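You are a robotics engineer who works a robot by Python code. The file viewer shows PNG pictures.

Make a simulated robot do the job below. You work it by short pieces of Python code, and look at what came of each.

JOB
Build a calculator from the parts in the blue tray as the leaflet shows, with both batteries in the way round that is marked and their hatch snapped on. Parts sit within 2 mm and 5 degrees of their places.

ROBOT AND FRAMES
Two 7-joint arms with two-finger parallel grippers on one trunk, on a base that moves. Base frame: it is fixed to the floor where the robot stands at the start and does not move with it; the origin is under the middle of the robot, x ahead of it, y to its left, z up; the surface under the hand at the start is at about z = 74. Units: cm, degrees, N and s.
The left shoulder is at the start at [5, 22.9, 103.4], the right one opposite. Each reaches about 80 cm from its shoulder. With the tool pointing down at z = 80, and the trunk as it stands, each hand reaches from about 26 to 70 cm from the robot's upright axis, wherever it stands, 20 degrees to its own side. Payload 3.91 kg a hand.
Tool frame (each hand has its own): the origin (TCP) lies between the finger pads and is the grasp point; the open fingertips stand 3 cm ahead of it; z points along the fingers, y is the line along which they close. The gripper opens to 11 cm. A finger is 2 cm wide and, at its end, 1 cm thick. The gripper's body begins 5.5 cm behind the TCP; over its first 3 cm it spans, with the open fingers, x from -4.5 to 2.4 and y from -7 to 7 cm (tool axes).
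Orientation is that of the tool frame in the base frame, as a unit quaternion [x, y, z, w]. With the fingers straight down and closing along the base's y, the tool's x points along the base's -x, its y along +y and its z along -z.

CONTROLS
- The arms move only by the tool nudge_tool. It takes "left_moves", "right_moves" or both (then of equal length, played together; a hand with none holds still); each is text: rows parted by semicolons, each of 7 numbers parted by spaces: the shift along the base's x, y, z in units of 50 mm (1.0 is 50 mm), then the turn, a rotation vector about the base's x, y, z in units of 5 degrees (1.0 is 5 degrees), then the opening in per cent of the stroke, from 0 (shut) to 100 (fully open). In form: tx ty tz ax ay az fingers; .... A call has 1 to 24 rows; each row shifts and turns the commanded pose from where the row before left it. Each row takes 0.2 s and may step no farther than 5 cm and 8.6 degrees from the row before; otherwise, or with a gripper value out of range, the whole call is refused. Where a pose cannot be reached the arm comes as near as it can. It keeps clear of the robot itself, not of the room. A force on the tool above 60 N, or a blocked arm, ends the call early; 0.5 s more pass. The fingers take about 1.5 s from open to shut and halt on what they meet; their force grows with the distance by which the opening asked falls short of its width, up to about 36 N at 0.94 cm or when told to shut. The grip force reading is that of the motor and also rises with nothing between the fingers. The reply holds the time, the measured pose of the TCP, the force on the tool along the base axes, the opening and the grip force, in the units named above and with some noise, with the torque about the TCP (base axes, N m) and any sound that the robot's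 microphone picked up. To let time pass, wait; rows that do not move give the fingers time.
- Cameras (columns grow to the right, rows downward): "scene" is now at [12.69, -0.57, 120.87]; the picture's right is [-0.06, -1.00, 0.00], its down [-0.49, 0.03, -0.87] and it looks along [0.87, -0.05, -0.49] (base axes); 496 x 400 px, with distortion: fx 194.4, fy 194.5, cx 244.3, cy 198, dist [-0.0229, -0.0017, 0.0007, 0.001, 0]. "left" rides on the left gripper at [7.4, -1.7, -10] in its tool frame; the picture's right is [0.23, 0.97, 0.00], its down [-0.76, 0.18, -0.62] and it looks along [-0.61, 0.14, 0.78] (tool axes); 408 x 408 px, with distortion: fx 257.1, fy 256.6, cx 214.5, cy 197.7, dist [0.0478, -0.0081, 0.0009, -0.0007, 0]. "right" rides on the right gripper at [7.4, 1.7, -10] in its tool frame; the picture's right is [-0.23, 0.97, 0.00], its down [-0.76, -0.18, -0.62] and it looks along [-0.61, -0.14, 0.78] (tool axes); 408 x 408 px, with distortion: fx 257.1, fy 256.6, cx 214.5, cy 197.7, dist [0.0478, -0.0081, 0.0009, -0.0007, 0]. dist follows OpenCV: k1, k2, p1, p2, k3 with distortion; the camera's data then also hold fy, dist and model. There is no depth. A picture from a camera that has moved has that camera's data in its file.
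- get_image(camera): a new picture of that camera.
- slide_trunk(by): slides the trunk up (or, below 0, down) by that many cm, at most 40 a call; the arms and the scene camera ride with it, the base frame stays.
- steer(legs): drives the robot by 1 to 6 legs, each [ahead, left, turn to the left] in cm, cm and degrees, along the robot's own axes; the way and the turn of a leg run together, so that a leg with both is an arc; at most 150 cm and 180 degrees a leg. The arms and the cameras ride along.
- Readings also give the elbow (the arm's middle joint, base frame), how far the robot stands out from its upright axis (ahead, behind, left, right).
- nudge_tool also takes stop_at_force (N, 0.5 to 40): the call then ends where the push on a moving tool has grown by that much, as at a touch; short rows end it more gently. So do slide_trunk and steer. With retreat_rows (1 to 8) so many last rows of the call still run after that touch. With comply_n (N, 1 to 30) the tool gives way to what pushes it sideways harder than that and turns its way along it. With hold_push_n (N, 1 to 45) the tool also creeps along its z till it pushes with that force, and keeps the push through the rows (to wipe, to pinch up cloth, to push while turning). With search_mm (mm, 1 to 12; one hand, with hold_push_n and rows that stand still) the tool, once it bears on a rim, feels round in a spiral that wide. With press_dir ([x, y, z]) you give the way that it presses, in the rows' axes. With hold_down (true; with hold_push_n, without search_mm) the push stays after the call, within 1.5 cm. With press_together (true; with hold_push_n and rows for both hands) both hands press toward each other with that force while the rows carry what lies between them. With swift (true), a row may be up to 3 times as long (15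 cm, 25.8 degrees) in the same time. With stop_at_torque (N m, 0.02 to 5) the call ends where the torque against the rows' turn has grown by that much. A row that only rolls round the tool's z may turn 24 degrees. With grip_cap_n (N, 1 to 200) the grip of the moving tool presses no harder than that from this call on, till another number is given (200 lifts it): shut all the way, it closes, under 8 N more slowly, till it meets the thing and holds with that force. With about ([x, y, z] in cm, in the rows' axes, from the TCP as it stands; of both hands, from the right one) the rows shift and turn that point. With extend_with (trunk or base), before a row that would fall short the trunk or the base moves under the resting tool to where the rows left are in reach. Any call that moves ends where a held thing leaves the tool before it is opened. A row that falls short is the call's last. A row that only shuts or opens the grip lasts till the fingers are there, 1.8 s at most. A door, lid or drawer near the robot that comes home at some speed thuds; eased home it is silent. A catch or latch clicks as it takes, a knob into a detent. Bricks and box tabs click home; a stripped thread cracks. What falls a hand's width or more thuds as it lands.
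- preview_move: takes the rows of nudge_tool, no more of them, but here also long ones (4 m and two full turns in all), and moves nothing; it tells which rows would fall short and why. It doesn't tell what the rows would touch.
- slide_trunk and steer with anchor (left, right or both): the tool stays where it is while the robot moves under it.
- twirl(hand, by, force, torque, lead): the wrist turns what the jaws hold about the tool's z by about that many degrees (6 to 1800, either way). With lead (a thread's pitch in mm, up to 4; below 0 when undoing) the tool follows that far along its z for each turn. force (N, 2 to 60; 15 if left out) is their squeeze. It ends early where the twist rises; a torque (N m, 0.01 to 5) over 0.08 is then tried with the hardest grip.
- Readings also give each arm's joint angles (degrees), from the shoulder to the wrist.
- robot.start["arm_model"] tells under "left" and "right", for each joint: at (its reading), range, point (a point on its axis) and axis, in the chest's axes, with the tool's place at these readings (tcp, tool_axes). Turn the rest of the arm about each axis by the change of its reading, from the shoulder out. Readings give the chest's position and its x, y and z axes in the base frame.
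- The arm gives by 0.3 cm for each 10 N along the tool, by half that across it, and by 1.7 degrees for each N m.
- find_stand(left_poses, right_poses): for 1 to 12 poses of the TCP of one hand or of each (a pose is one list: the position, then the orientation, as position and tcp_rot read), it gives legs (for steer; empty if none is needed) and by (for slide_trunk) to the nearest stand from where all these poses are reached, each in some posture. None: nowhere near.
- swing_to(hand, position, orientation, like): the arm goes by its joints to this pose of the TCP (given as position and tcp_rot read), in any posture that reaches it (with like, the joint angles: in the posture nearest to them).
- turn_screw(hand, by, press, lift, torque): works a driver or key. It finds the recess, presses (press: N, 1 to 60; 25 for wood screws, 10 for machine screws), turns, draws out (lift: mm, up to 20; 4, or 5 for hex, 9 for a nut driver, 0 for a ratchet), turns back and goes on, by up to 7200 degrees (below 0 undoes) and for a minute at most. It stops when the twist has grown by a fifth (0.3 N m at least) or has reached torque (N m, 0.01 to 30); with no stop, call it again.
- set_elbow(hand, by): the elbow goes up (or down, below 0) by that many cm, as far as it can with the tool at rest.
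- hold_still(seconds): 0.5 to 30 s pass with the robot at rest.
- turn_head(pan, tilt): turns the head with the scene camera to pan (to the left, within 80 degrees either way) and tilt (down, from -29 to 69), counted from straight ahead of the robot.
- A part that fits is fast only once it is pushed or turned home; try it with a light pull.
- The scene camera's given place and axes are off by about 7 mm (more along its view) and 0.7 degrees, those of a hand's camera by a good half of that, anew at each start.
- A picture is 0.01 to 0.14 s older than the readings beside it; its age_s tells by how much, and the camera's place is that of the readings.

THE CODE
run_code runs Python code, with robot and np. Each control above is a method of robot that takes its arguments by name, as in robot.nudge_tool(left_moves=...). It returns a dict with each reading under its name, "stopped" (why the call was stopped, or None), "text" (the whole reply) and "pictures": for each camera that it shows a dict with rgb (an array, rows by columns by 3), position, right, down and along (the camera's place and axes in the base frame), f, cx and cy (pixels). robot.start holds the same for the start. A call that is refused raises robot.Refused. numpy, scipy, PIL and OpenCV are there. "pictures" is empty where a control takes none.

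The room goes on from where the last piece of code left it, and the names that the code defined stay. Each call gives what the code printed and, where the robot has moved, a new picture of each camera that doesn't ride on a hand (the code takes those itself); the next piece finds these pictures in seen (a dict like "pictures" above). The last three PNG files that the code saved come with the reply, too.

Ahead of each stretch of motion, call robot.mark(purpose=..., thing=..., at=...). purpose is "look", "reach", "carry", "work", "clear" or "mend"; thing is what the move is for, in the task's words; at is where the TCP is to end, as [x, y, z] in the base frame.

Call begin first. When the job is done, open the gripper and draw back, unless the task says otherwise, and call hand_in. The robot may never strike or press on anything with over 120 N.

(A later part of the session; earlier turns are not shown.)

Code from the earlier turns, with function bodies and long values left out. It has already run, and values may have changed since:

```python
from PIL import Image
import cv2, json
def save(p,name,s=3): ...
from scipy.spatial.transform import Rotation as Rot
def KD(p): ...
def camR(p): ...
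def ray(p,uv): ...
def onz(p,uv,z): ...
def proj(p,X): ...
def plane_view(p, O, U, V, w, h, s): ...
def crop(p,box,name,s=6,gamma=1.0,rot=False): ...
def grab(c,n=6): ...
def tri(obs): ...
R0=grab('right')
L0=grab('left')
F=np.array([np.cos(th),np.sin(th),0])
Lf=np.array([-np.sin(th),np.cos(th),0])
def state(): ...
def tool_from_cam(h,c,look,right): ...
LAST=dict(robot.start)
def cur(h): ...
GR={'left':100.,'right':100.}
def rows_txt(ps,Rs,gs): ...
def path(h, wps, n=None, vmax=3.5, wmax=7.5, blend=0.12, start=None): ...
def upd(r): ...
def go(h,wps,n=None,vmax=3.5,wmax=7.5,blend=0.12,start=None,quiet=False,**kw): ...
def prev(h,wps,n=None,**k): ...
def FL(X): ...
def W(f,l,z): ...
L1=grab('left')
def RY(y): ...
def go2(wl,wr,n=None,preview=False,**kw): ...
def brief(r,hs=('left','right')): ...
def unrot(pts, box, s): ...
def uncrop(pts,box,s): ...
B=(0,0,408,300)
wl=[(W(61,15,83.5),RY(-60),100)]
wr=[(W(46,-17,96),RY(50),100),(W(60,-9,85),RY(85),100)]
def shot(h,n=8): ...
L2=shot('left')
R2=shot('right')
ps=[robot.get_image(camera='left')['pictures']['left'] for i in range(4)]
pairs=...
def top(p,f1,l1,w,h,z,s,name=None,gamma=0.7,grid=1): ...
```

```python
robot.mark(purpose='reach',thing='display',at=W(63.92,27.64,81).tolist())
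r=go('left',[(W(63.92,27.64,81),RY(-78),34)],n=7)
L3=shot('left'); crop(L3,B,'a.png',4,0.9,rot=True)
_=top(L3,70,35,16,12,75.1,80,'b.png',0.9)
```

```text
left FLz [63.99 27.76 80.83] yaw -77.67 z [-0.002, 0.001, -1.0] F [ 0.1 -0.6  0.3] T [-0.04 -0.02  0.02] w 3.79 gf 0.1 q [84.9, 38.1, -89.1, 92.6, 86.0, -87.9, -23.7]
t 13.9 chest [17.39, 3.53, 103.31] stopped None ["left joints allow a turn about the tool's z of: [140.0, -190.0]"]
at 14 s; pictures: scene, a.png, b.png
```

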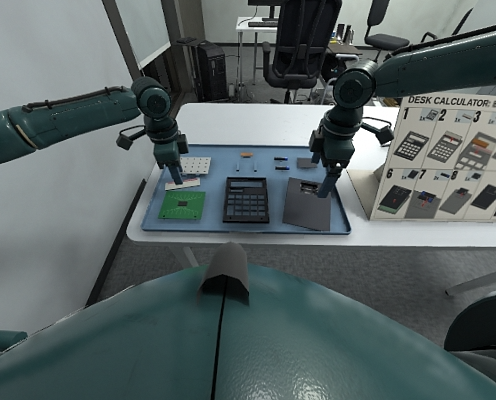

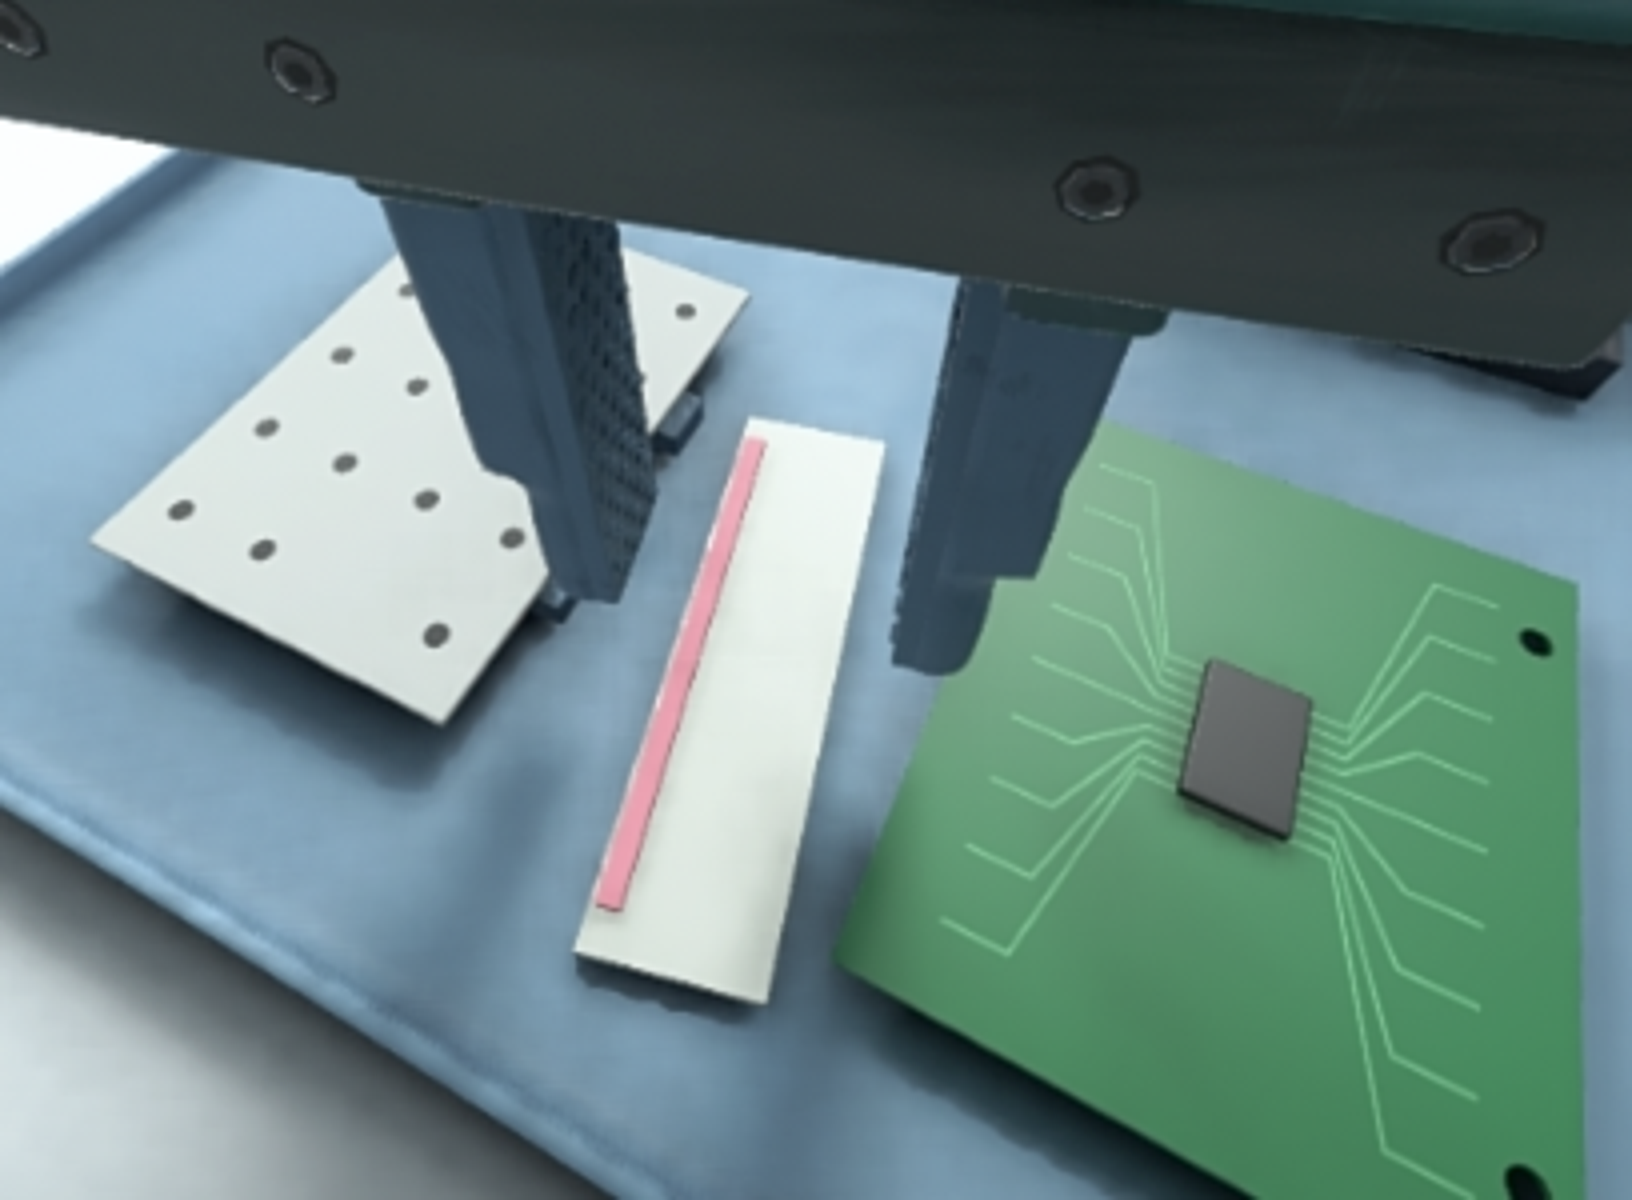

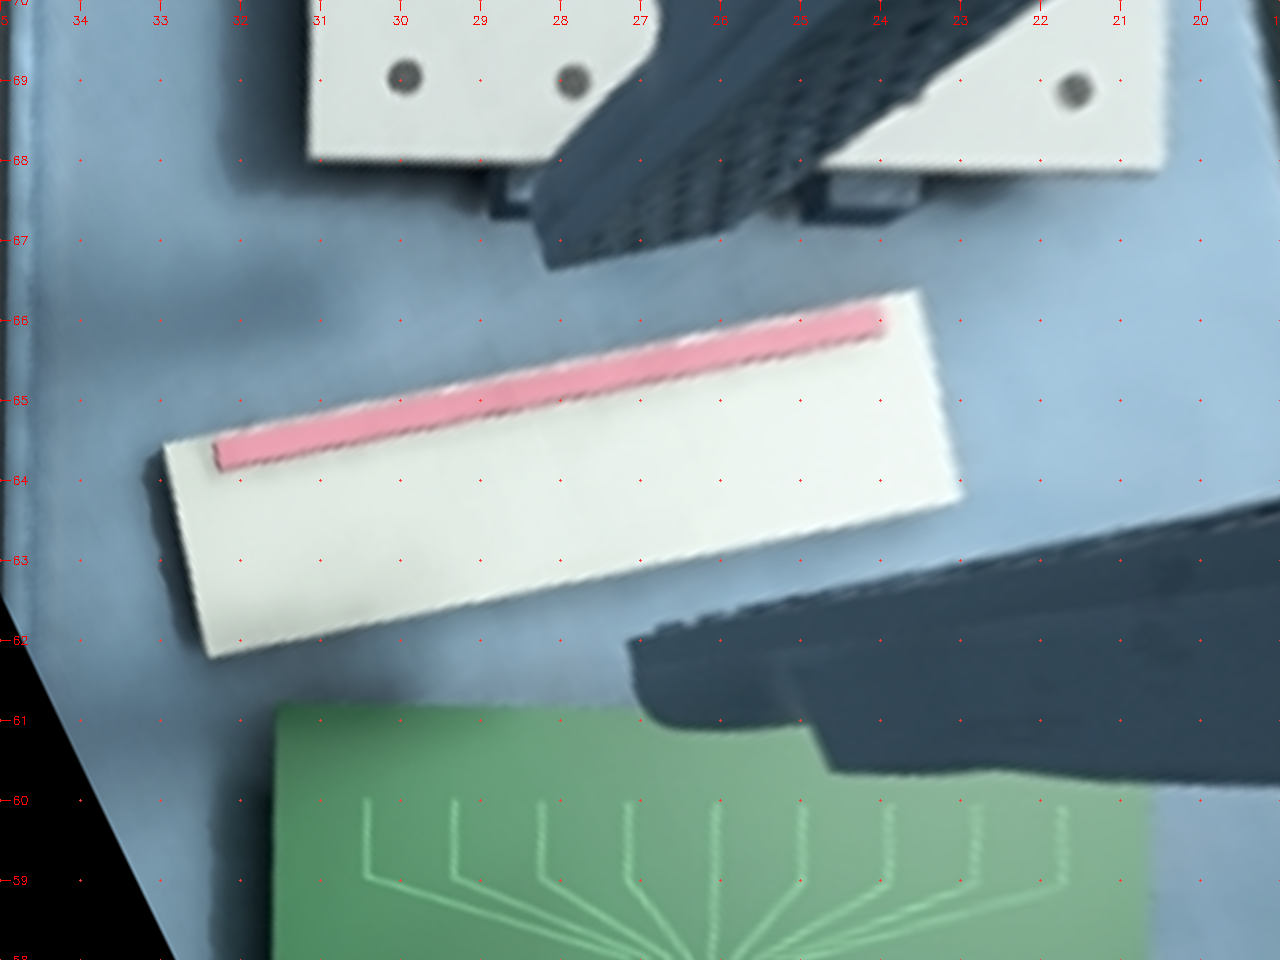

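```python
from scipy.optimize import least_squares
from scipy.ndimage import map_coordinates, gaussian_filter1d
def blob(p,uv,r=5):
    g=p['rgb'].astype(float).mean(2); uv=np.array(uv,float).ravel()
    for it in range(3):
        x0,y0=np.round(uv).astype(int); yy,xx=np.mgrid[y0-r:y0+r+1,x0-r:x0+r+1]; a=g[yy,xx]; m=np.hypot(xx-uv[0],yy-uv[1])<=r
        bg=np.percentile(a[m],75); w=np.clip(bg-a-0.15*(bg-a[m].min()),0,None)*m; uv=np.array([(w*xx).sum(),(w*yy).sum()])/w.sum()
    return uv
def und(p,uv):
    K,D=KD(p); return cv2.undistortPoints(np.array(uv,float).reshape(-1,1,2),K,D).reshape(-1,2)
def dis(p,n):
    K,D=KD(p); n=np.array(n,float).reshape(-1,2); return cv2.projectPoints(np.c_[n,np.ones(len(n))],np.zeros(3),np.zeros(3),K,D)[0].reshape(-1,2)
def edge_pts(p,uv,nrm,rng=2.5):
    s=np.arange(-rng-1,rng+1.01,0.125); Q=uv[:,None,:]+s[None,:,None]*nrm[:,None,:]
    prof=np.stack([map_coordinates(p['rgb'][...,c].astype(float),[Q[...,1],Q[...,0]],order=3,mode='nearest') for c in range(3)],-1)
    g=np.linalg.norm(gaussian_filter1d(prof,4,axis=1,order=1),axis=2)*8; g[:,np.abs(s)>rng]=0
    k=g.argmax(1); return uv+s[k][:,None]*nrm, g.max(1)
def fitline(p,a,b,rng=2.5,t0=.08,t1=.92):
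    na,nb=und(p,[a,b]); N=int(max(6,np.linalg.norm(np.array(a)-b))); t=np.linspace(t0,t1,N)[:,None]; uv=dis(p,na+(nb-na)*t)
    d=(np.array(b)-a)/np.linalg.norm(np.array(b)-a); e,g=edge_pts(p,uv,np.tile([-d[1],d[0]],(N,1)),rng); n=und(p,e); w=np.ones(N)
    for it in range(8):
        c=(n*w[:,None]).sum(0)/w.sum(); vt=np.linalg.svd((n-c)*np.sqrt(w)[:,None],full_matrices=False)[2]; res=(n-c)@vt[1]*257; w=1/(1+(res/0.3)**2)
    return np.r_[vt[1],-vt[1]@c]
def corner(p,a,c,b,rng=2.5):
    x=np.cross(fitline(p,c,a,rng),fitline(p,c,b,rng)); return dis(p,x[:2]/x[2])[0]
U3=lambda q:unrot(q,B,3); U4=lambda q:unrot(q,B,4)
V={'L1':L1,'L2':L2,'L3':L3,'R2':R2}; OBS=[]
def addc(v,name,tri_,U=U4): OBS.append((v,name,corner(V[v],*U(tri_))))
def addp(v,name,q,U=U4): OBS.append((v,name,U(q)[0]))
def quad(v,pre,q,U=U4,names=('FL','FR','NR','NL')):
    for i in range(4): addc(v,pre+names[i],[q[i-1],q[i],q[(i+1)%4]],U)
quad('L1','mat',[[604,520],[825,574],[814,754],[562,682]],U3); quad('L1','disp',[[501,765],[746,774],[755,862],[494,851]],U3)
quad('L3','disp',[[575,951],[750,418],[885,441],[767,1003]])
addc('L2','dispFR',[[180,868],[207,839],[324,932]]);addc('L2','dispNR',[[207,839],[324,932],[110,1195]])
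addc('L2','matFR',[[0,514],[104,452],[287,679]]);addc('L2','matNR',[[104,452],[287,679],[0,890]])
addc('L3','matFL',[[395,260],[90,541],[442,723]]);addc('L3','matNL',[[90,541],[442,723],[548,572]]);addc('L3','matNR',[[630,250],[750,293],[655,425]])
addc('L2','brdFR',[[285,1195],[526,948],[720,1195]]);addc('L3','brdFL',[[935,690],[836,961],[1260,1195]]);addc('L1','brdFL',[[502,899],[507,877],[575,898]],U3)
def dotpos(i,j): return W(73.87-1.82*i+0.035*j,21.69+2.03*j+0.03*i,76.0)
vis={'L1':[(i,j) for i in range(4) for j in range(5) if (i,j)!=(2,4)],'L2':[(0,0),(1,0),(2,0),(3,0),(2,1),(3,1)]}
for v_,ds in vis.items():
    for i,j in ds: OBS.append((v_,'dot%d%d'%(i,j),blob(V[v_],proj(V[v_],dotpos(i,j))[0],4 if v_=='L1' else 5)))
for ij,q in {'04':[181,510],'03':[266,428],'02':[342,355],'14':[262,550],'13':[344,463],'12':[417,386],'23':[427,499],'34':[436,635],'33':[512,538],'30':[685,311]}.items(): OBS.append(('L3','dot'+ij,blob(L3,U4(q)[0],5)))
FING=[('L2',1,U4([385,553])[0]),('L2',-1,U4([1164,724])[0]),('L3',1,U4([620,603])[0]),('L3',-1,U4([892,662])[0]),('R2',1,U4([391,697])[0]),('R2',-1,U4([1199,527])[0])]
NOM={'left':np.array([7.4,-1.7,-10.]),'right':np.array([7.4,1.7,-10.])}
def orth(M): u_,s_,vt=np.linalg.svd(M); return u_@vt
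NOMR={'left':orth(np.array([[.2275,.974,0],[-.7622,.178,-.6222],[-.606,.1415,.7828]])),'right':orth(np.array([[-.2275,.974,0],[-.7622,-.178,-.6222],[-.606,-.1415,.7828]]))}
def toolpose(p,src='cam'):
    h=p['h']
    if src=='tcp': return p['tcp'],Rot.from_quat(p['quat']).as_matrix()
    Rt=camR(p).T@NOMR[h]; return p['position']-Rt@NOM[h],Rt
HE={'left':np.zeros(6),'right':np.zeros(6)}
def cal(p,he=None,dv=np.zeros(6),src='cam',tool=False):
    h=p['h']; he=HE[h] if he is None else he
    t,Rt=(np.zeros(3),np.eye(3)) if tool else toolpose(p,src)
    t=t+dv[:3]; Rt=Rot.from_rotvec(np.radians(dv[3:])).as_matrix()@Rt
    Rc=NOMR[h]@Rot.from_rotvec(np.radians(he[3:])).as_matrix().T@Rt.T
    q=dict(p); q['position']=t+Rt@(NOM[h]+he[:3]); q['right'],q['down'],q['along']=Rc; q['t']=t; q['Rt']=Rt; return q
def bundle(src='cam',sp=0.04,sr=0.08,show=True,extra=None):
    cnt={}
    for v_,n,uv in OBS: cnt.setdefault(n,[]).append((v_,uv))
    names=[n for n in cnt if len(cnt[n])>1]; vs=sorted({v_ for n in names for v_,_ in cnt[n]}); ix={n:i for i,n in enumerate(names)}
    X0=np.array([tri([(V[v_],uv) for v_,uv in cnt[n]])[0] for n in names])
    byv={v_:([ix[n] for a,n,uv in OBS if a==v_ and n in ix],np.array([uv for a,n,uv in OBS if a==v_ and n in ix]),np.array([0.15 if n.startswith('dot') else (0.6 if n.startswith('m_') else 0.3) for a,n,uv in OBS if a==v_ and n in ix])) for v_ in vs}
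    def un(x): return {'left':x[:6],'right':x[6:12]},x[12:15],x[15:15+6*len(vs)].reshape(-1,6),x[15+6*len(vs):].reshape(-1,3)
    def res(x):
        he,fo,dv,X=un(x); o=[]
        for k,v_ in enumerate(vs):
            I,uv,sg=byv[v_]; o.append(((proj(cal(V[v_],he[V[v_]['h']],dv[k],src),X[I])-uv)/sg[:,None]).ravel())
        for v_,sg,uv in FING: o.append((proj(cal(V[v_],he[V[v_]['h']],tool=True),[0.92+fo[0],sg*(V[v_]['w']/2+fo[1]),3+fo[2]])[0]-uv)/0.4)
        o+= [x[:12]/np.tile([.35,.35,.35,.4,.4,.4],2),fo/np.array([.05,.03,.06]),(dv/np.array([sp]*3+[sr]*3)).ravel()]
        if extra: o.append(extra(dict(zip(names,X))))
        return np.concatenate(o)
    s=least_squares(res,np.r_[np.zeros(15+6*len(vs)),X0.ravel()],loss='soft_l1',f_scale=2); he,fo,dv,X=un(s.x)
    sd=np.sqrt(np.diag(np.linalg.pinv(s.jac.T@s.jac)))
    if show:
        print(src,'cost',round(s.cost,1),'dof',len(s.fun)-len(s.x),'he',he,'sd',sd[:12],'fo',fo)
        for k,v_ in enumerate(vs): print(' ',v_,FL(dv[k][:3])[0],dv[k][3:])
    return he,dict(zip(vs,dv)),dict(zip(names,X))
for src in('tcp','cam'):
    he,DV,XP=bundle(src)
for n in XP: print(n,FL(XP[n])[0])
for k,p in V.items(): print(k,FL(toolpose(p)[0]-p['tcp']))
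```

```text
tcp cost 6.5 dof 44 he {'left': array([-0.17, -0.02, -0.11,  0.09, -0.41, -0.09]), 'right': array([-0.27,  0.33,  0.51, -0.11, -0.01, -0.13])} sd [0.08 0.06 0.09 0.16 0.17 0.15 0.1  0.11 0.09 0.36 0.39 0.22] fo [-0.    0.03 -0.01]
  L1 [-0.    0.01 -0.  ] [ 0.02 -0.01 -0.01]
  L2 [ 0.   -0.01 -0.02] [-0.01  0.02  0.  ]
  L3 [0.   0.   0.02] [-0.01 -0.01 -0.  ]
cam cost 7.9 dof 44 he {'left': array([-0.15,  0.  , -0.17,  0.23, -0.22, -0.18]), 'right': array([-0.23,  0.33,  0.49, -0.11, -0.  , -0.13])} sd [0.08 0.06 0.09 0.17 0.18 0.15 0.1  0.11 0.1  0.36 0.39 0.22] fo [ 0.04  0.04 -0.01]
  L1 [-0.01 -0.   -0.01] [ 0.01  0.01 -0.03]
  L2 [-0.04 -0.   -0.03] [-0.    0.04  0.03]
  L3 [0.05 0.   0.04] [-0.02 -0.02  0.03]
matFL [75.42 30.94 75.56]
matFR [75.34 20.34 75.53]
matNR [67.87 20.42 75.54]
matNL [67.93 31.02 75.6 ]
dispFL [64.58 32.72 74.93]
dispFR [66.69 22.93 74.77]
dispNR [63.92 22.35 74.78]
dispNL [61.85 32.14 74.95]
brdFL [61.26 31.32 75.24]
dot00 [74.35 21.52 75.6 ]
dot02 [74.42 25.65 75.54]
dot03 [74.43 27.72 75.56]
dot04 [74.45 29.78 75.57]
dot10 [72.51 21.54 75.61]
dot12 [72.57 25.67 75.55]
dot13 [72.58 27.75 75.58]
dot14 [72.6  29.8  75.58]
dot20 [70.67 21.56 75.61]
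dot21 [70.68 23.63 75.63]
dot23 [70.74 27.75 75.57]
dot30 [68.82 21.58 75.6 ]
dot31 [68.84 23.64 75.63]
dot33 [68.88 27.78 75.62]
dot34 [68.92 29.85 75.64]
L1 [[0.08 0.   0.16]]
L2 [[ 0.08 -0.14  0.1 ]]
L3 [[-0.06 -0.08  0.14]]
R2 [[-0.19 -0.08  0.1 ]]
at 14 s; pictures: none, as the robot has not moved
```

```python
HE,DV,XP=bundle('tcp',show=False)
def C(p): return cal(p,src='tcp')
def steps(h,pts,R=None,g=None,quiet=False,**kw):
    p0,R0_=cur(h); n=len(pts); ps=[p0]+[np.array(q,float) for q in pts]
    k=max(1,min(n,3)); rs=[R0_ if R is None else Rot.from_rotvec((R*R0_.inv()).as_rotvec()*min(1,i/k))*R0_ for i in range(n+1)]
    gs=[GR[h]]+([GR[h]]*n if g is None else (list(g) if np.ndim(g) else [g]*n))
    r=upd(robot.nudge_tool(**{h+'_moves':rows_txt(ps,rs,gs)},**kw)); GR[h]=gs[-1]
    if not quiet: brief(r,[h])
    return r
f,l=64.26,27.53
robot.mark(purpose='reach',thing='display',at=W(f,l,77.5).tolist())
zs=[80.2,79.4,78.7,78.2,77.95,77.8]+list(np.arange(77.72,77.1,-0.06))
r=steps('left',[W(f,l,z) for z in zs],RY(-77.95),31,stop_at_force=3)
print(r['text'])
L4=shot('left'); crop(L4,(120,40,330,260),'a.png',6,0.9,rot=True)
```

```text
left FLz [64.2  27.34 77.41] yaw -78.25 z [-0.001, -0.002, -1.0] F [ 0.4 -0.2 -0.6] T [ 0.   -0.01 -0.02] w 3.4 gf 0.1 q [81.3, 36.9, -90.2, 90.7, 83.0, -84.7, -24.6]
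t 18.2 chest [17.39, 3.54, 103.3] stopped stopped in row 17 (left hand): the force on the tool changed by as much as was asked; the commanded pose now lies on the row's line, as far along as the tool got ["left joints allow a turn about the tool's z of: [140.0, -200.0]", "stopped in row 17 (left hand): the force on the tool changed by as much as was asked; the commanded pose now lies on the row's line, as far along as the tool got"]
clock: 18.2
left_position: [69.78, -0.16, 77.41]
left_tcp_rot: [0.774, 0.633, -0.001, 0.0]
left_force: [0.3, -0.3, -0.6]
left_torque: [0.0, -0.01, -0.02]
left_grip_width: 3.4
left_gripper_force: 0.1
left_joint angles: [81.3, 36.9, -90.2, 90.7, 83.0, -84.7, -24.6]
left_elbow: [61.24, 28.32, 99.28]
right_position: [51.7, -32.02, 84.99]
right_tcp_rot: [-0.514, 0.858, -0.001, -0.001]
right_force: [-0.2, -0.3, -0.1]
right_torque: [0.0, 0.02, -0.01]
right_grip_width: 11.01
right_gripper_force: 0.0
right_joint angles: [-55.9, 144.1, 45.7, 104.6, 113.1, -63.7, -32.0]
right_elbow: [27.18, -43.71, 117.08]
left joints allow a turn about the tool's z of: [140.0, -200.0]
trunk travel left (down, up): [-25.4, 24.9]
robot x, y, heading: [17.66, 3.42, -22.9]
stands out: [55.7, 29.5, 46.1, 47.2]
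chest position: [17.39, 3.54, 103.3]
chest axes: [[0.9224, -0.3861, 0.0], [0.3861, 0.9224, 0.0], [0.0, 0.0, 1.0]]
head pan, tilt: [0.0, 52.1]
stopped in row 17 (left hand): the force on the tool changed by as much as was asked; the commanded pose now lies on the row's line, as far along as the tool got
at 18 s; pictures: scene, a.png
```

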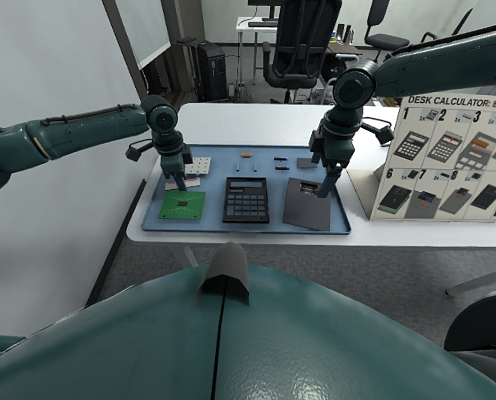

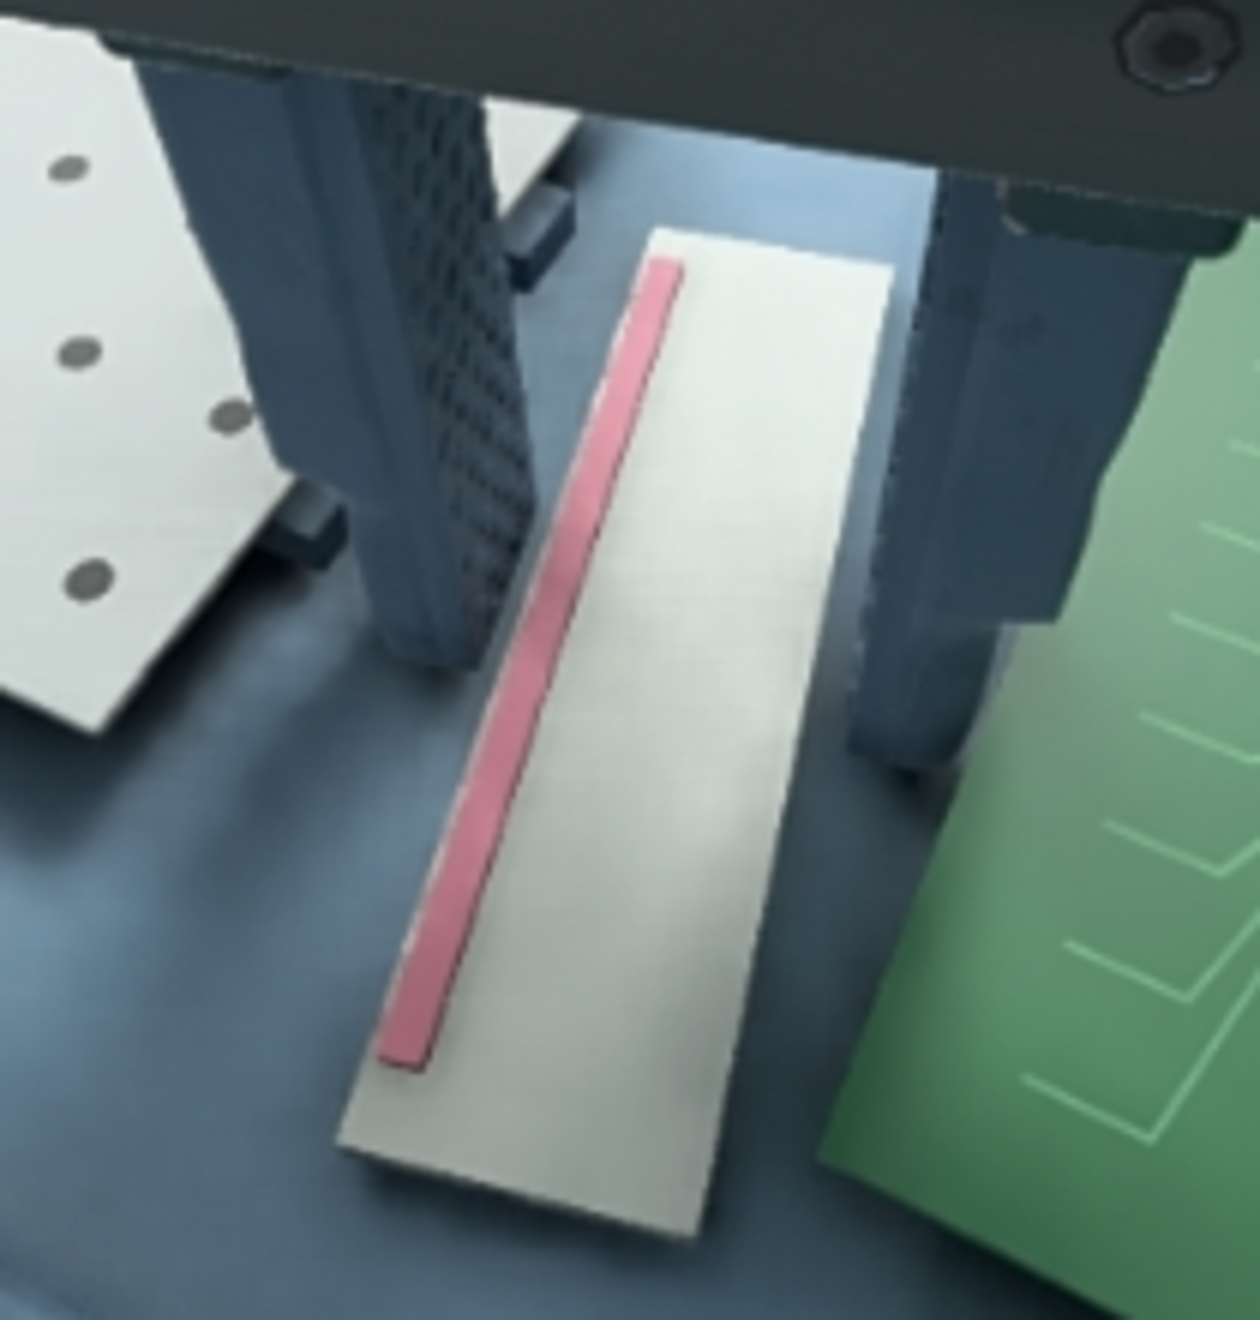

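```python
V['L4']=L4; Ua=lambda q:unrot(q,(120,40,330,260),6)
quad('L4','disp',[[337,1141],[655,228],[894,267],[697,1240]],Ua)
for ij,q in {'34':[89,580],'33':[230,416],'23':[79,353],'12':[68,168]}.items():
    if ij!='33': OBS.append(('L4','dot'+ij,blob(L4,Ua(q)[0],6)))
for ij in('04','03','02','14','13'): OBS.append(('L4','dot'+ij,blob(L4,proj(C(L4),XP['dot'+ij])[0],6)))
addc('L4','brdFL',[[945,810],[819,1158],[1120,1315]],Ua);addc('L4','matNL',[[5,688],[96,734],[290,485]],Ua)
FING+= [('L4',1,Ua([477,667])[0]),('L4',-1,Ua([849,748])[0])]
def flat(X):
    o=[]
    for pre in(('dot','mat'),('disp',)):
        z=np.array([X[n][2] for n in X if n.startswith(pre)]); o.append((z-z.mean())/0.03)
    return np.concatenate(o)
_=bundle('cam',extra=flat)
HE,DV,XP=bundle('tcp',extra=flat)
for n in XP:
    if not n.startswith('dot'): print(n,FL(XP[n])[0])
print(FL(toolpose(L4)[0]-L4['tcp']))
```

```text
cam cost 18.2 dof 99 he {'left': array([-0.07, -0.02, -0.2 ,  0.16, -0.45, -0.14]), 'right': array([-0.2 ,  0.34,  0.44, -0.11, -0.  , -0.13])} sd [0.06 0.04 0.08 0.13 0.13 0.14 0.1  0.11 0.09 0.36 0.39 0.22] fo [ 0.04  0.07 -0.01]
  L1 [-0.01 -0.01 -0.01] [-0.01  0.02 -0.01]
  L2 [-0.01 -0.02 -0.04] [-0.02  0.06  0.01]
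  L3 [ 0.1   0.01 -0.  ] [-0.   -0.06 -0.04]
  L4 [-0.05  0.04  0.06] [-0.03 -0.01  0.05]
tcp cost 15.6 dof 99 he {'left': array([-0.09, -0.02, -0.16,  0.12, -0.54, -0.03]), 'right': array([-0.24,  0.34,  0.45, -0.11, -0.01, -0.13])} sd [0.06 0.04 0.08 0.13 0.13 0.14 0.1  0.11 0.09 0.36 0.39 0.22] fo [ 0.01  0.06 -0.01]
  L1 [-0.02  0.01 -0.01] [0.03 0.02 0.03]
  L2 [ 0.02 -0.04 -0.03] [-0.02  0.04 -0.03]
  L3 [-0.01 -0.04  0.05] [-0.04 -0.01 -0.04]
  L4 [ 0.01  0.07 -0.  ] [ 0.01 -0.02  0.01]
matFL [75.41 30.94 75.53]
matFR [75.29 20.37 75.53]
matNR [67.85 20.46 75.51]
matNL [67.95 31.03 75.53]
dispFL [64.64 32.73 74.7 ]
dispFR [66.69 22.96 74.7 ]
dispNR [63.93 22.38 74.7 ]
dispNL [61.89 32.16 74.7 ]
brdFL [61.29 31.35 75.09]
[[ 0.1 -0.   0. ]]
at 18 s; pictures: none, as the robot has not moved
```

```python
r=steps('left',[W(64.27,27.48,77.49)])
def grip(h,g,cap=None,n=1):
    kw={} if cap is None else {'grip_cap_n':cap}
    r=upd(robot.nudge_tool(**{h+'_moves':'; '.join(['0 0 0 0 0 0 %.2f'%g]*n)},**kw)); GR[h]=g; brief(r,[h]); return r
if r['left_position'][2]<77.56:
    r=grip('left',0,14)
    L5=shot('left'); crop(L5,(120,40,330,260),'a.png',5,0.9,rt:=True)
    prev('left',[(W(64.27,27.48,80.5),),(W(64.2,9.4,81),RY(89))])
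```

```text
left FLz [64.3  27.51 77.52] yaw -78.25 z [-0.001, -0.002, -1.0] F [ 0.2  0.6 -0.1] T [ 0.    0.02 -0.03] w 3.4 gf 0.2 q [81.4, 36.9, -90.1, 90.5, 83.1, -84.8, -24.9]
t 18.6 chest [17.39, 3.54, 103.31] stopped None ["left joints allow a turn about the tool's z of: [140.0, -200.0]"]
left FLz [64.31 27.51 77.53] yaw -78.25 z [-0.001, -0.002, -1.0] F [-0.8 -0.1  0.1] T [0.01 0.02 0.04] w 2.74 gf 13.1 q [81.4, 36.9, -90.1, 90.5, 83.2, -84.8, -24.9]
t 19.4 chest [17.39, 3.54, 103.31] stopped None ['left_mean force: [0.14, -0.24, 0.16]', 'right_mean force: [0.15, -0.03, 0.09]', "left joints allow a turn about the tool's z of: [140.0, -200.0]"]
every row is in reach
at 19 s; pictures: scene, a.png
```

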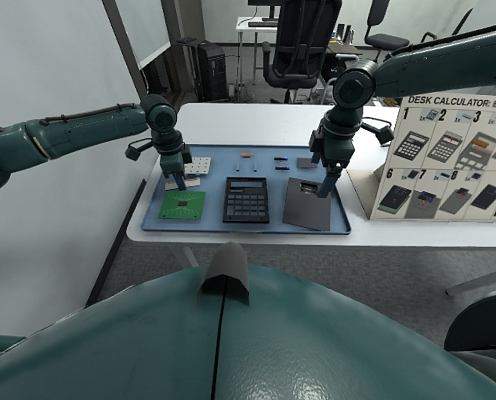

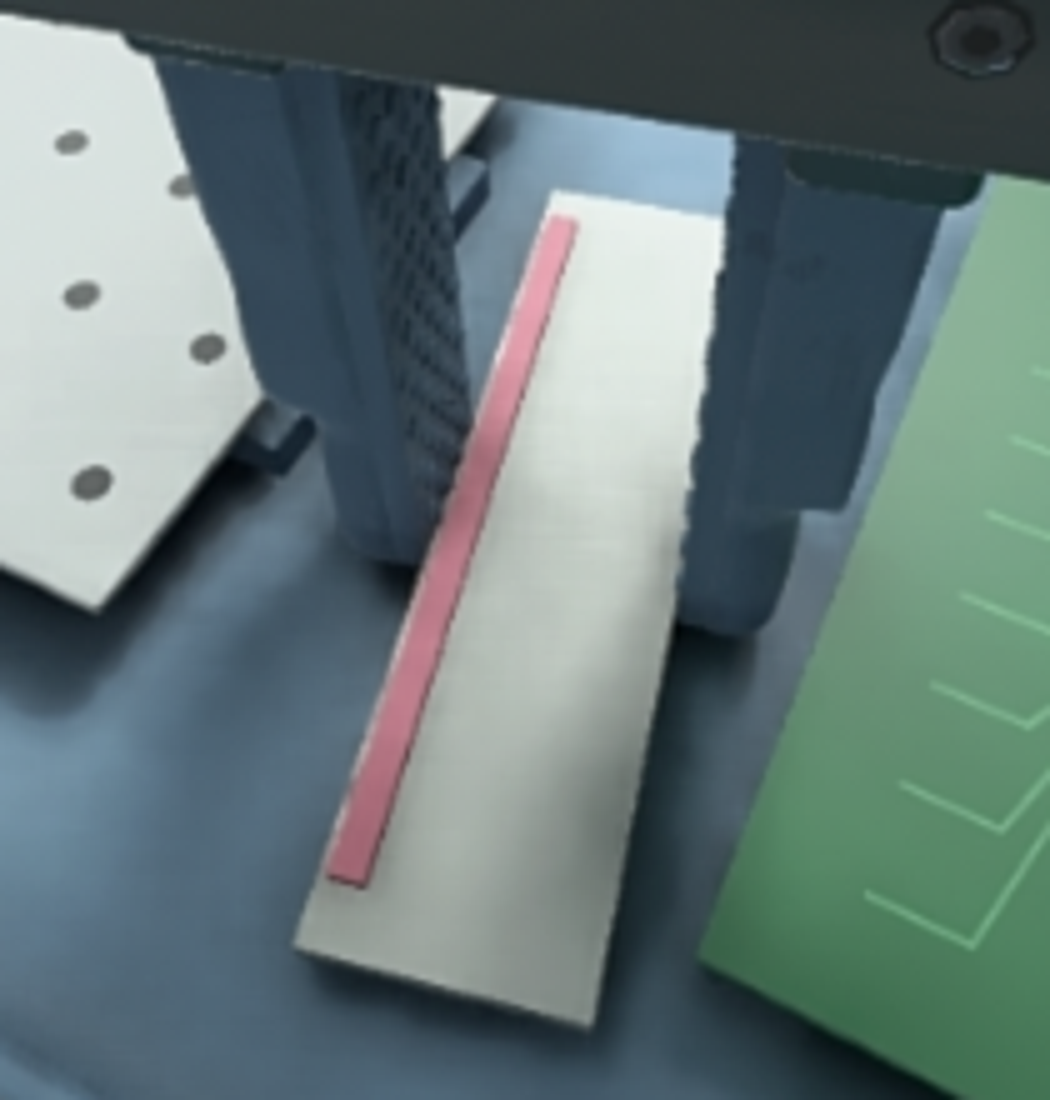

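```python
robot.mark(purpose='carry',thing='display',at=W(64.3,9.2,81).tolist())
r=go('left',[(W(64.3,27.5,80.2),),(W(62.5,16,84),RY(5))],wmax=8)
L6=shot('left'); crop(L6,B,'a.png',4,0.7,rot=True)
if r['stopped'] is None and r['left_grip_width']>2.5:
    r=go('left',[(W(64.3,9.2,81),RY(89))],wmax=8)
    L7=shot('left'); crop(L7,B,'b.png',4,0.6,rot=True)
```

```text
left FLz [62.57 15.96 83.92] yaw 5.25 z [0.0, 0.0, -1.0] F [-0.   0.1  0.6] T [0.02 0.01 0.  ] w 2.76 gf 12.9 q [86.5, 21.2, -85.7, 88.8, 86.6, -93.1, 72.0]
t 22.8 chest [17.45, 3.42, 103.14] stopped None ["left joints allow a turn about the tool's z of: [240.0, -100.0]"]
left FLz [64.1   9.15 81.14] yaw 88.70 z [-0.001, 0.003, -1.0] F [ 0.1  0.9 -0.6] T [-0.03  0.03  0.03] w 2.76 gf 12.4 q [82.0, 8.2, -84.3, 75.1, 81.1, -92.4, 154.7]
t 26.1 chest [17.49, 3.64, 103.32] stopped None ["left joints allow a turn about the tool's z of: [320.0, -20.0]"]
at 26 s; pictures: scene, a.png, b.png
```

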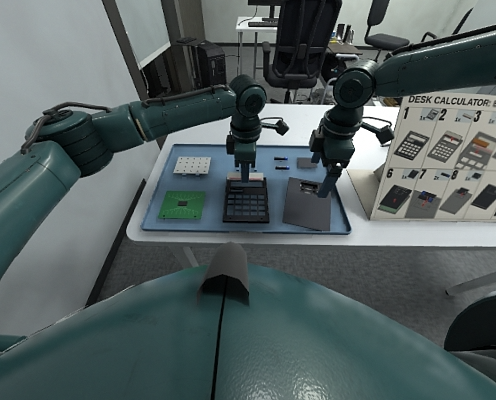

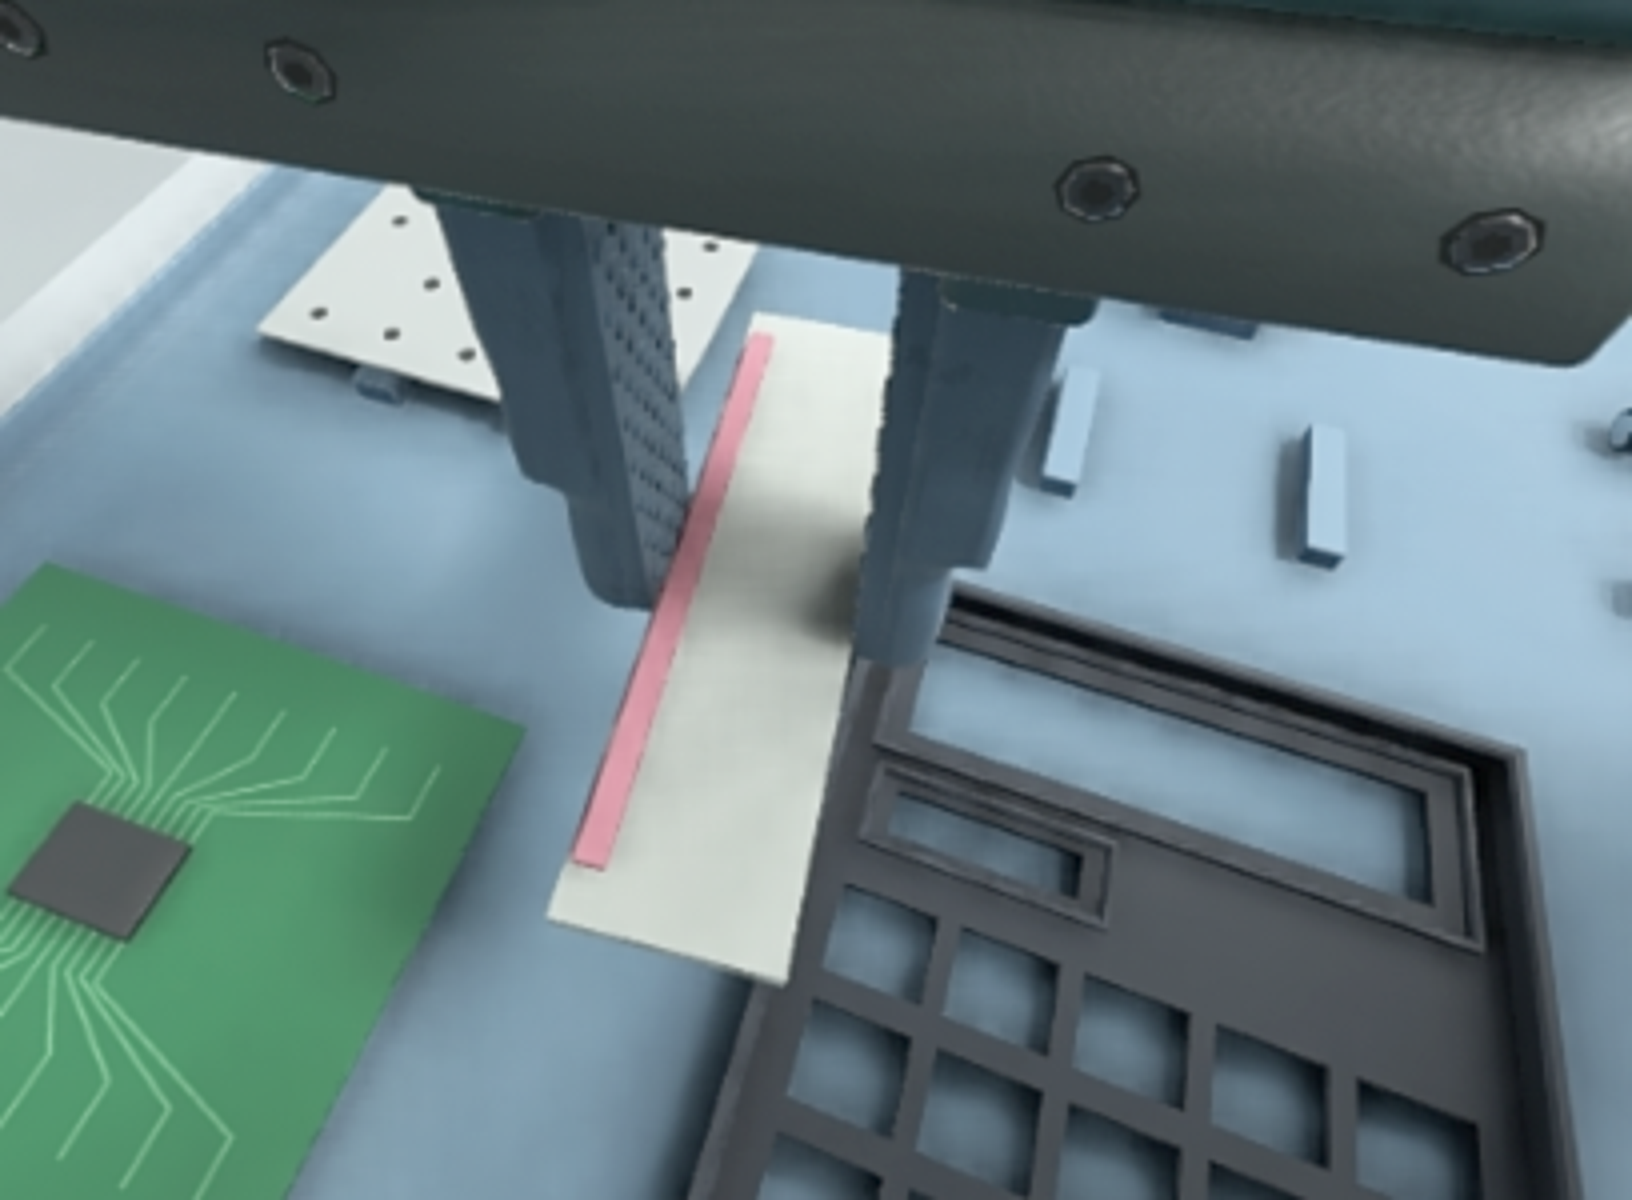

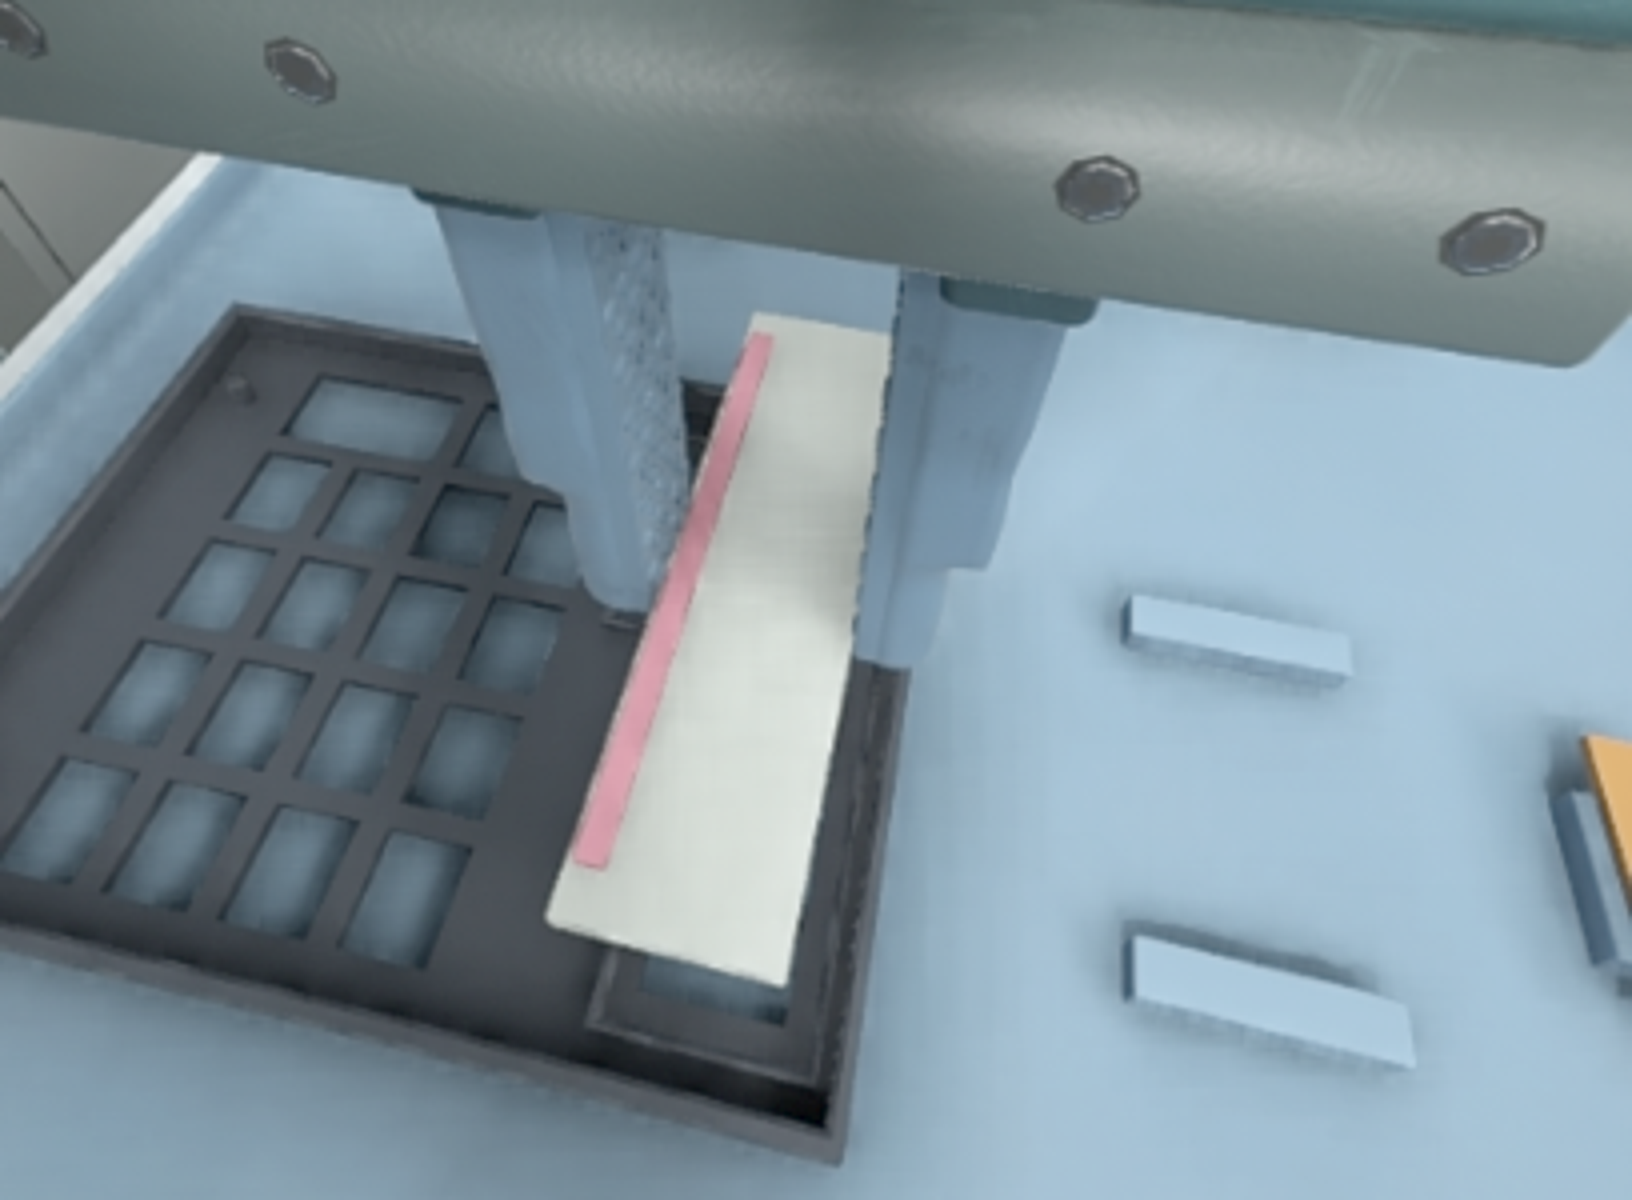

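```python
V['L6']=L6;V['L7']=L7
for ij in('34','33','32','23','14'): OBS.append(('L6','dot'+ij,blob(L6,U4({'34':[319,313],'33':[391,334],'32':[467,354],'23':[431,284],'14':[400,220]}[ij])[0],4)))
OBS.append(('L6','dot20',blob(L6,U4([684,293])[0],3)))
addc('L6','matNL',[[385,190],[257,329],[495,400]]);addc('L6','brdFL',[[3,603],[48,560],[526,729]]);addc('L6','brdFR',[[48,560],[526,729],[292,1190]])
addc('L3','brdNR',[[1110,424],[1578,584],[1585,1190]])
addc('L6','shFR',[[960,581],[1526,749],[1581,1190]]); addc('L7','shFR',[[909,675],[843,1138],[10,912]]); addc('L7','shNL',[[5,612],[233,302],[478,343]])
addp('L2','m_shNL',[1253,1157]);addp('L7','m_shNL',[233,302]); addp('L2','m_shNR',[1551,614]); addp('R2','m_shNR',[296,367]); addp('R2','shFR',[877,240])
addp('L2','m_shFL',[575,525]); addp('L1','m_shFL',[1054,716],lambda q:unrot(q,(0,0,260,140),6))
addp('L2','m_ribLNR',[593,361]);addp('L2','m_ribLNL',[566,377]);addp('L6','m_ribLNR',[1078,487]);addp('L6','m_ribLNL',[1043,476]);addp('L7','m_ribLNR',[1130,628]);addp('L7','m_ribLNL',[1131,596])
addp('L6','m_ribRNR',[1344,559]);addp('L6','m_ribRNL',[1305,548]);addp('L7','m_ribRNR',[1134,987]);addp('L7','m_ribRNL',[1134,936]);addp('L2','m_ribRNR',[752,249]);addp('L2','m_ribRNL',[733,261])
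OBS=[o for o in OBS if not(o[0]=='L7' and o[1]=='shFR')]; addp('L7','shFR',[843,1138])
HE,DV,XP=bundle('tcp',extra=flat)
for n in XP:
    if not n.startswith(('dot','disp')): print(n,FL(XP[n])[0])
def CV(k): return cal(V[k],dv=DV.get(k,np.zeros(6)),src='tcp')
for k,nm in(('L2','a'),('L6','b'),('L7','c')): _=top(CV(k),67.5,16,14,11,74.85,100,nm+'.png',0.5)
```

```text
tcp cost 277.5 dof 134 he {'left': array([-0.13,  0.  , -0.16,  0.19, -0.48, -0.03]), 'right': array([-0.1 ,  0.22,  0.49, -0.47, -0.67, -0.41])} sd [0.05 0.04 0.08 0.1  0.11 0.12 0.07 0.09 0.09 0.28 0.32 0.16] fo [-0.01  0.06 -0.01]
  L1 [-0.01  0.01 -0.  ] [0.01 0.02 0.06]
  L2 [ 0.02 -0.07 -0.01] [ 0.    0.04 -0.03]
  L3 [ 0.   -0.05  0.05] [-0.07 -0.01 -0.  ]
  L4 [ 0.01  0.07 -0.01] [-0.   -0.01  0.04]
  L6 [-0.03  0.02 -0.02] [ 0.05  0.   -0.04]
  L7 [ 0.04 -0.02 -0.01] [-0.02 -0.03 -0.05]
  R2 [-0.02  0.02  0.01] [ 0.03 -0.    0.03]
matFL [75.44 30.92 75.49]
matFR [75.33 20.32 75.49]
matNR [67.88 20.41 75.47]
matNL [67.97 31.   75.49]
brdFR [61.13 20.25 75.26]
brdFL [61.3  31.33 75.09]
shFR [66.36  3.09 75.71]
m_shNL [51.46 14.81 75.46]
m_shNR [51.34  3.2  75.65]
m_shFL [66.67 14.58 75.25]
m_ribLNR [70.08 11.19 75.02]
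m_ribLNL [70.18 11.93 74.92]
m_ribRNR [70.06  5.66 74.96]
m_ribRNL [70.11  6.35 74.89]
at 26 s; pictures: a.png, b.png, c.png
```

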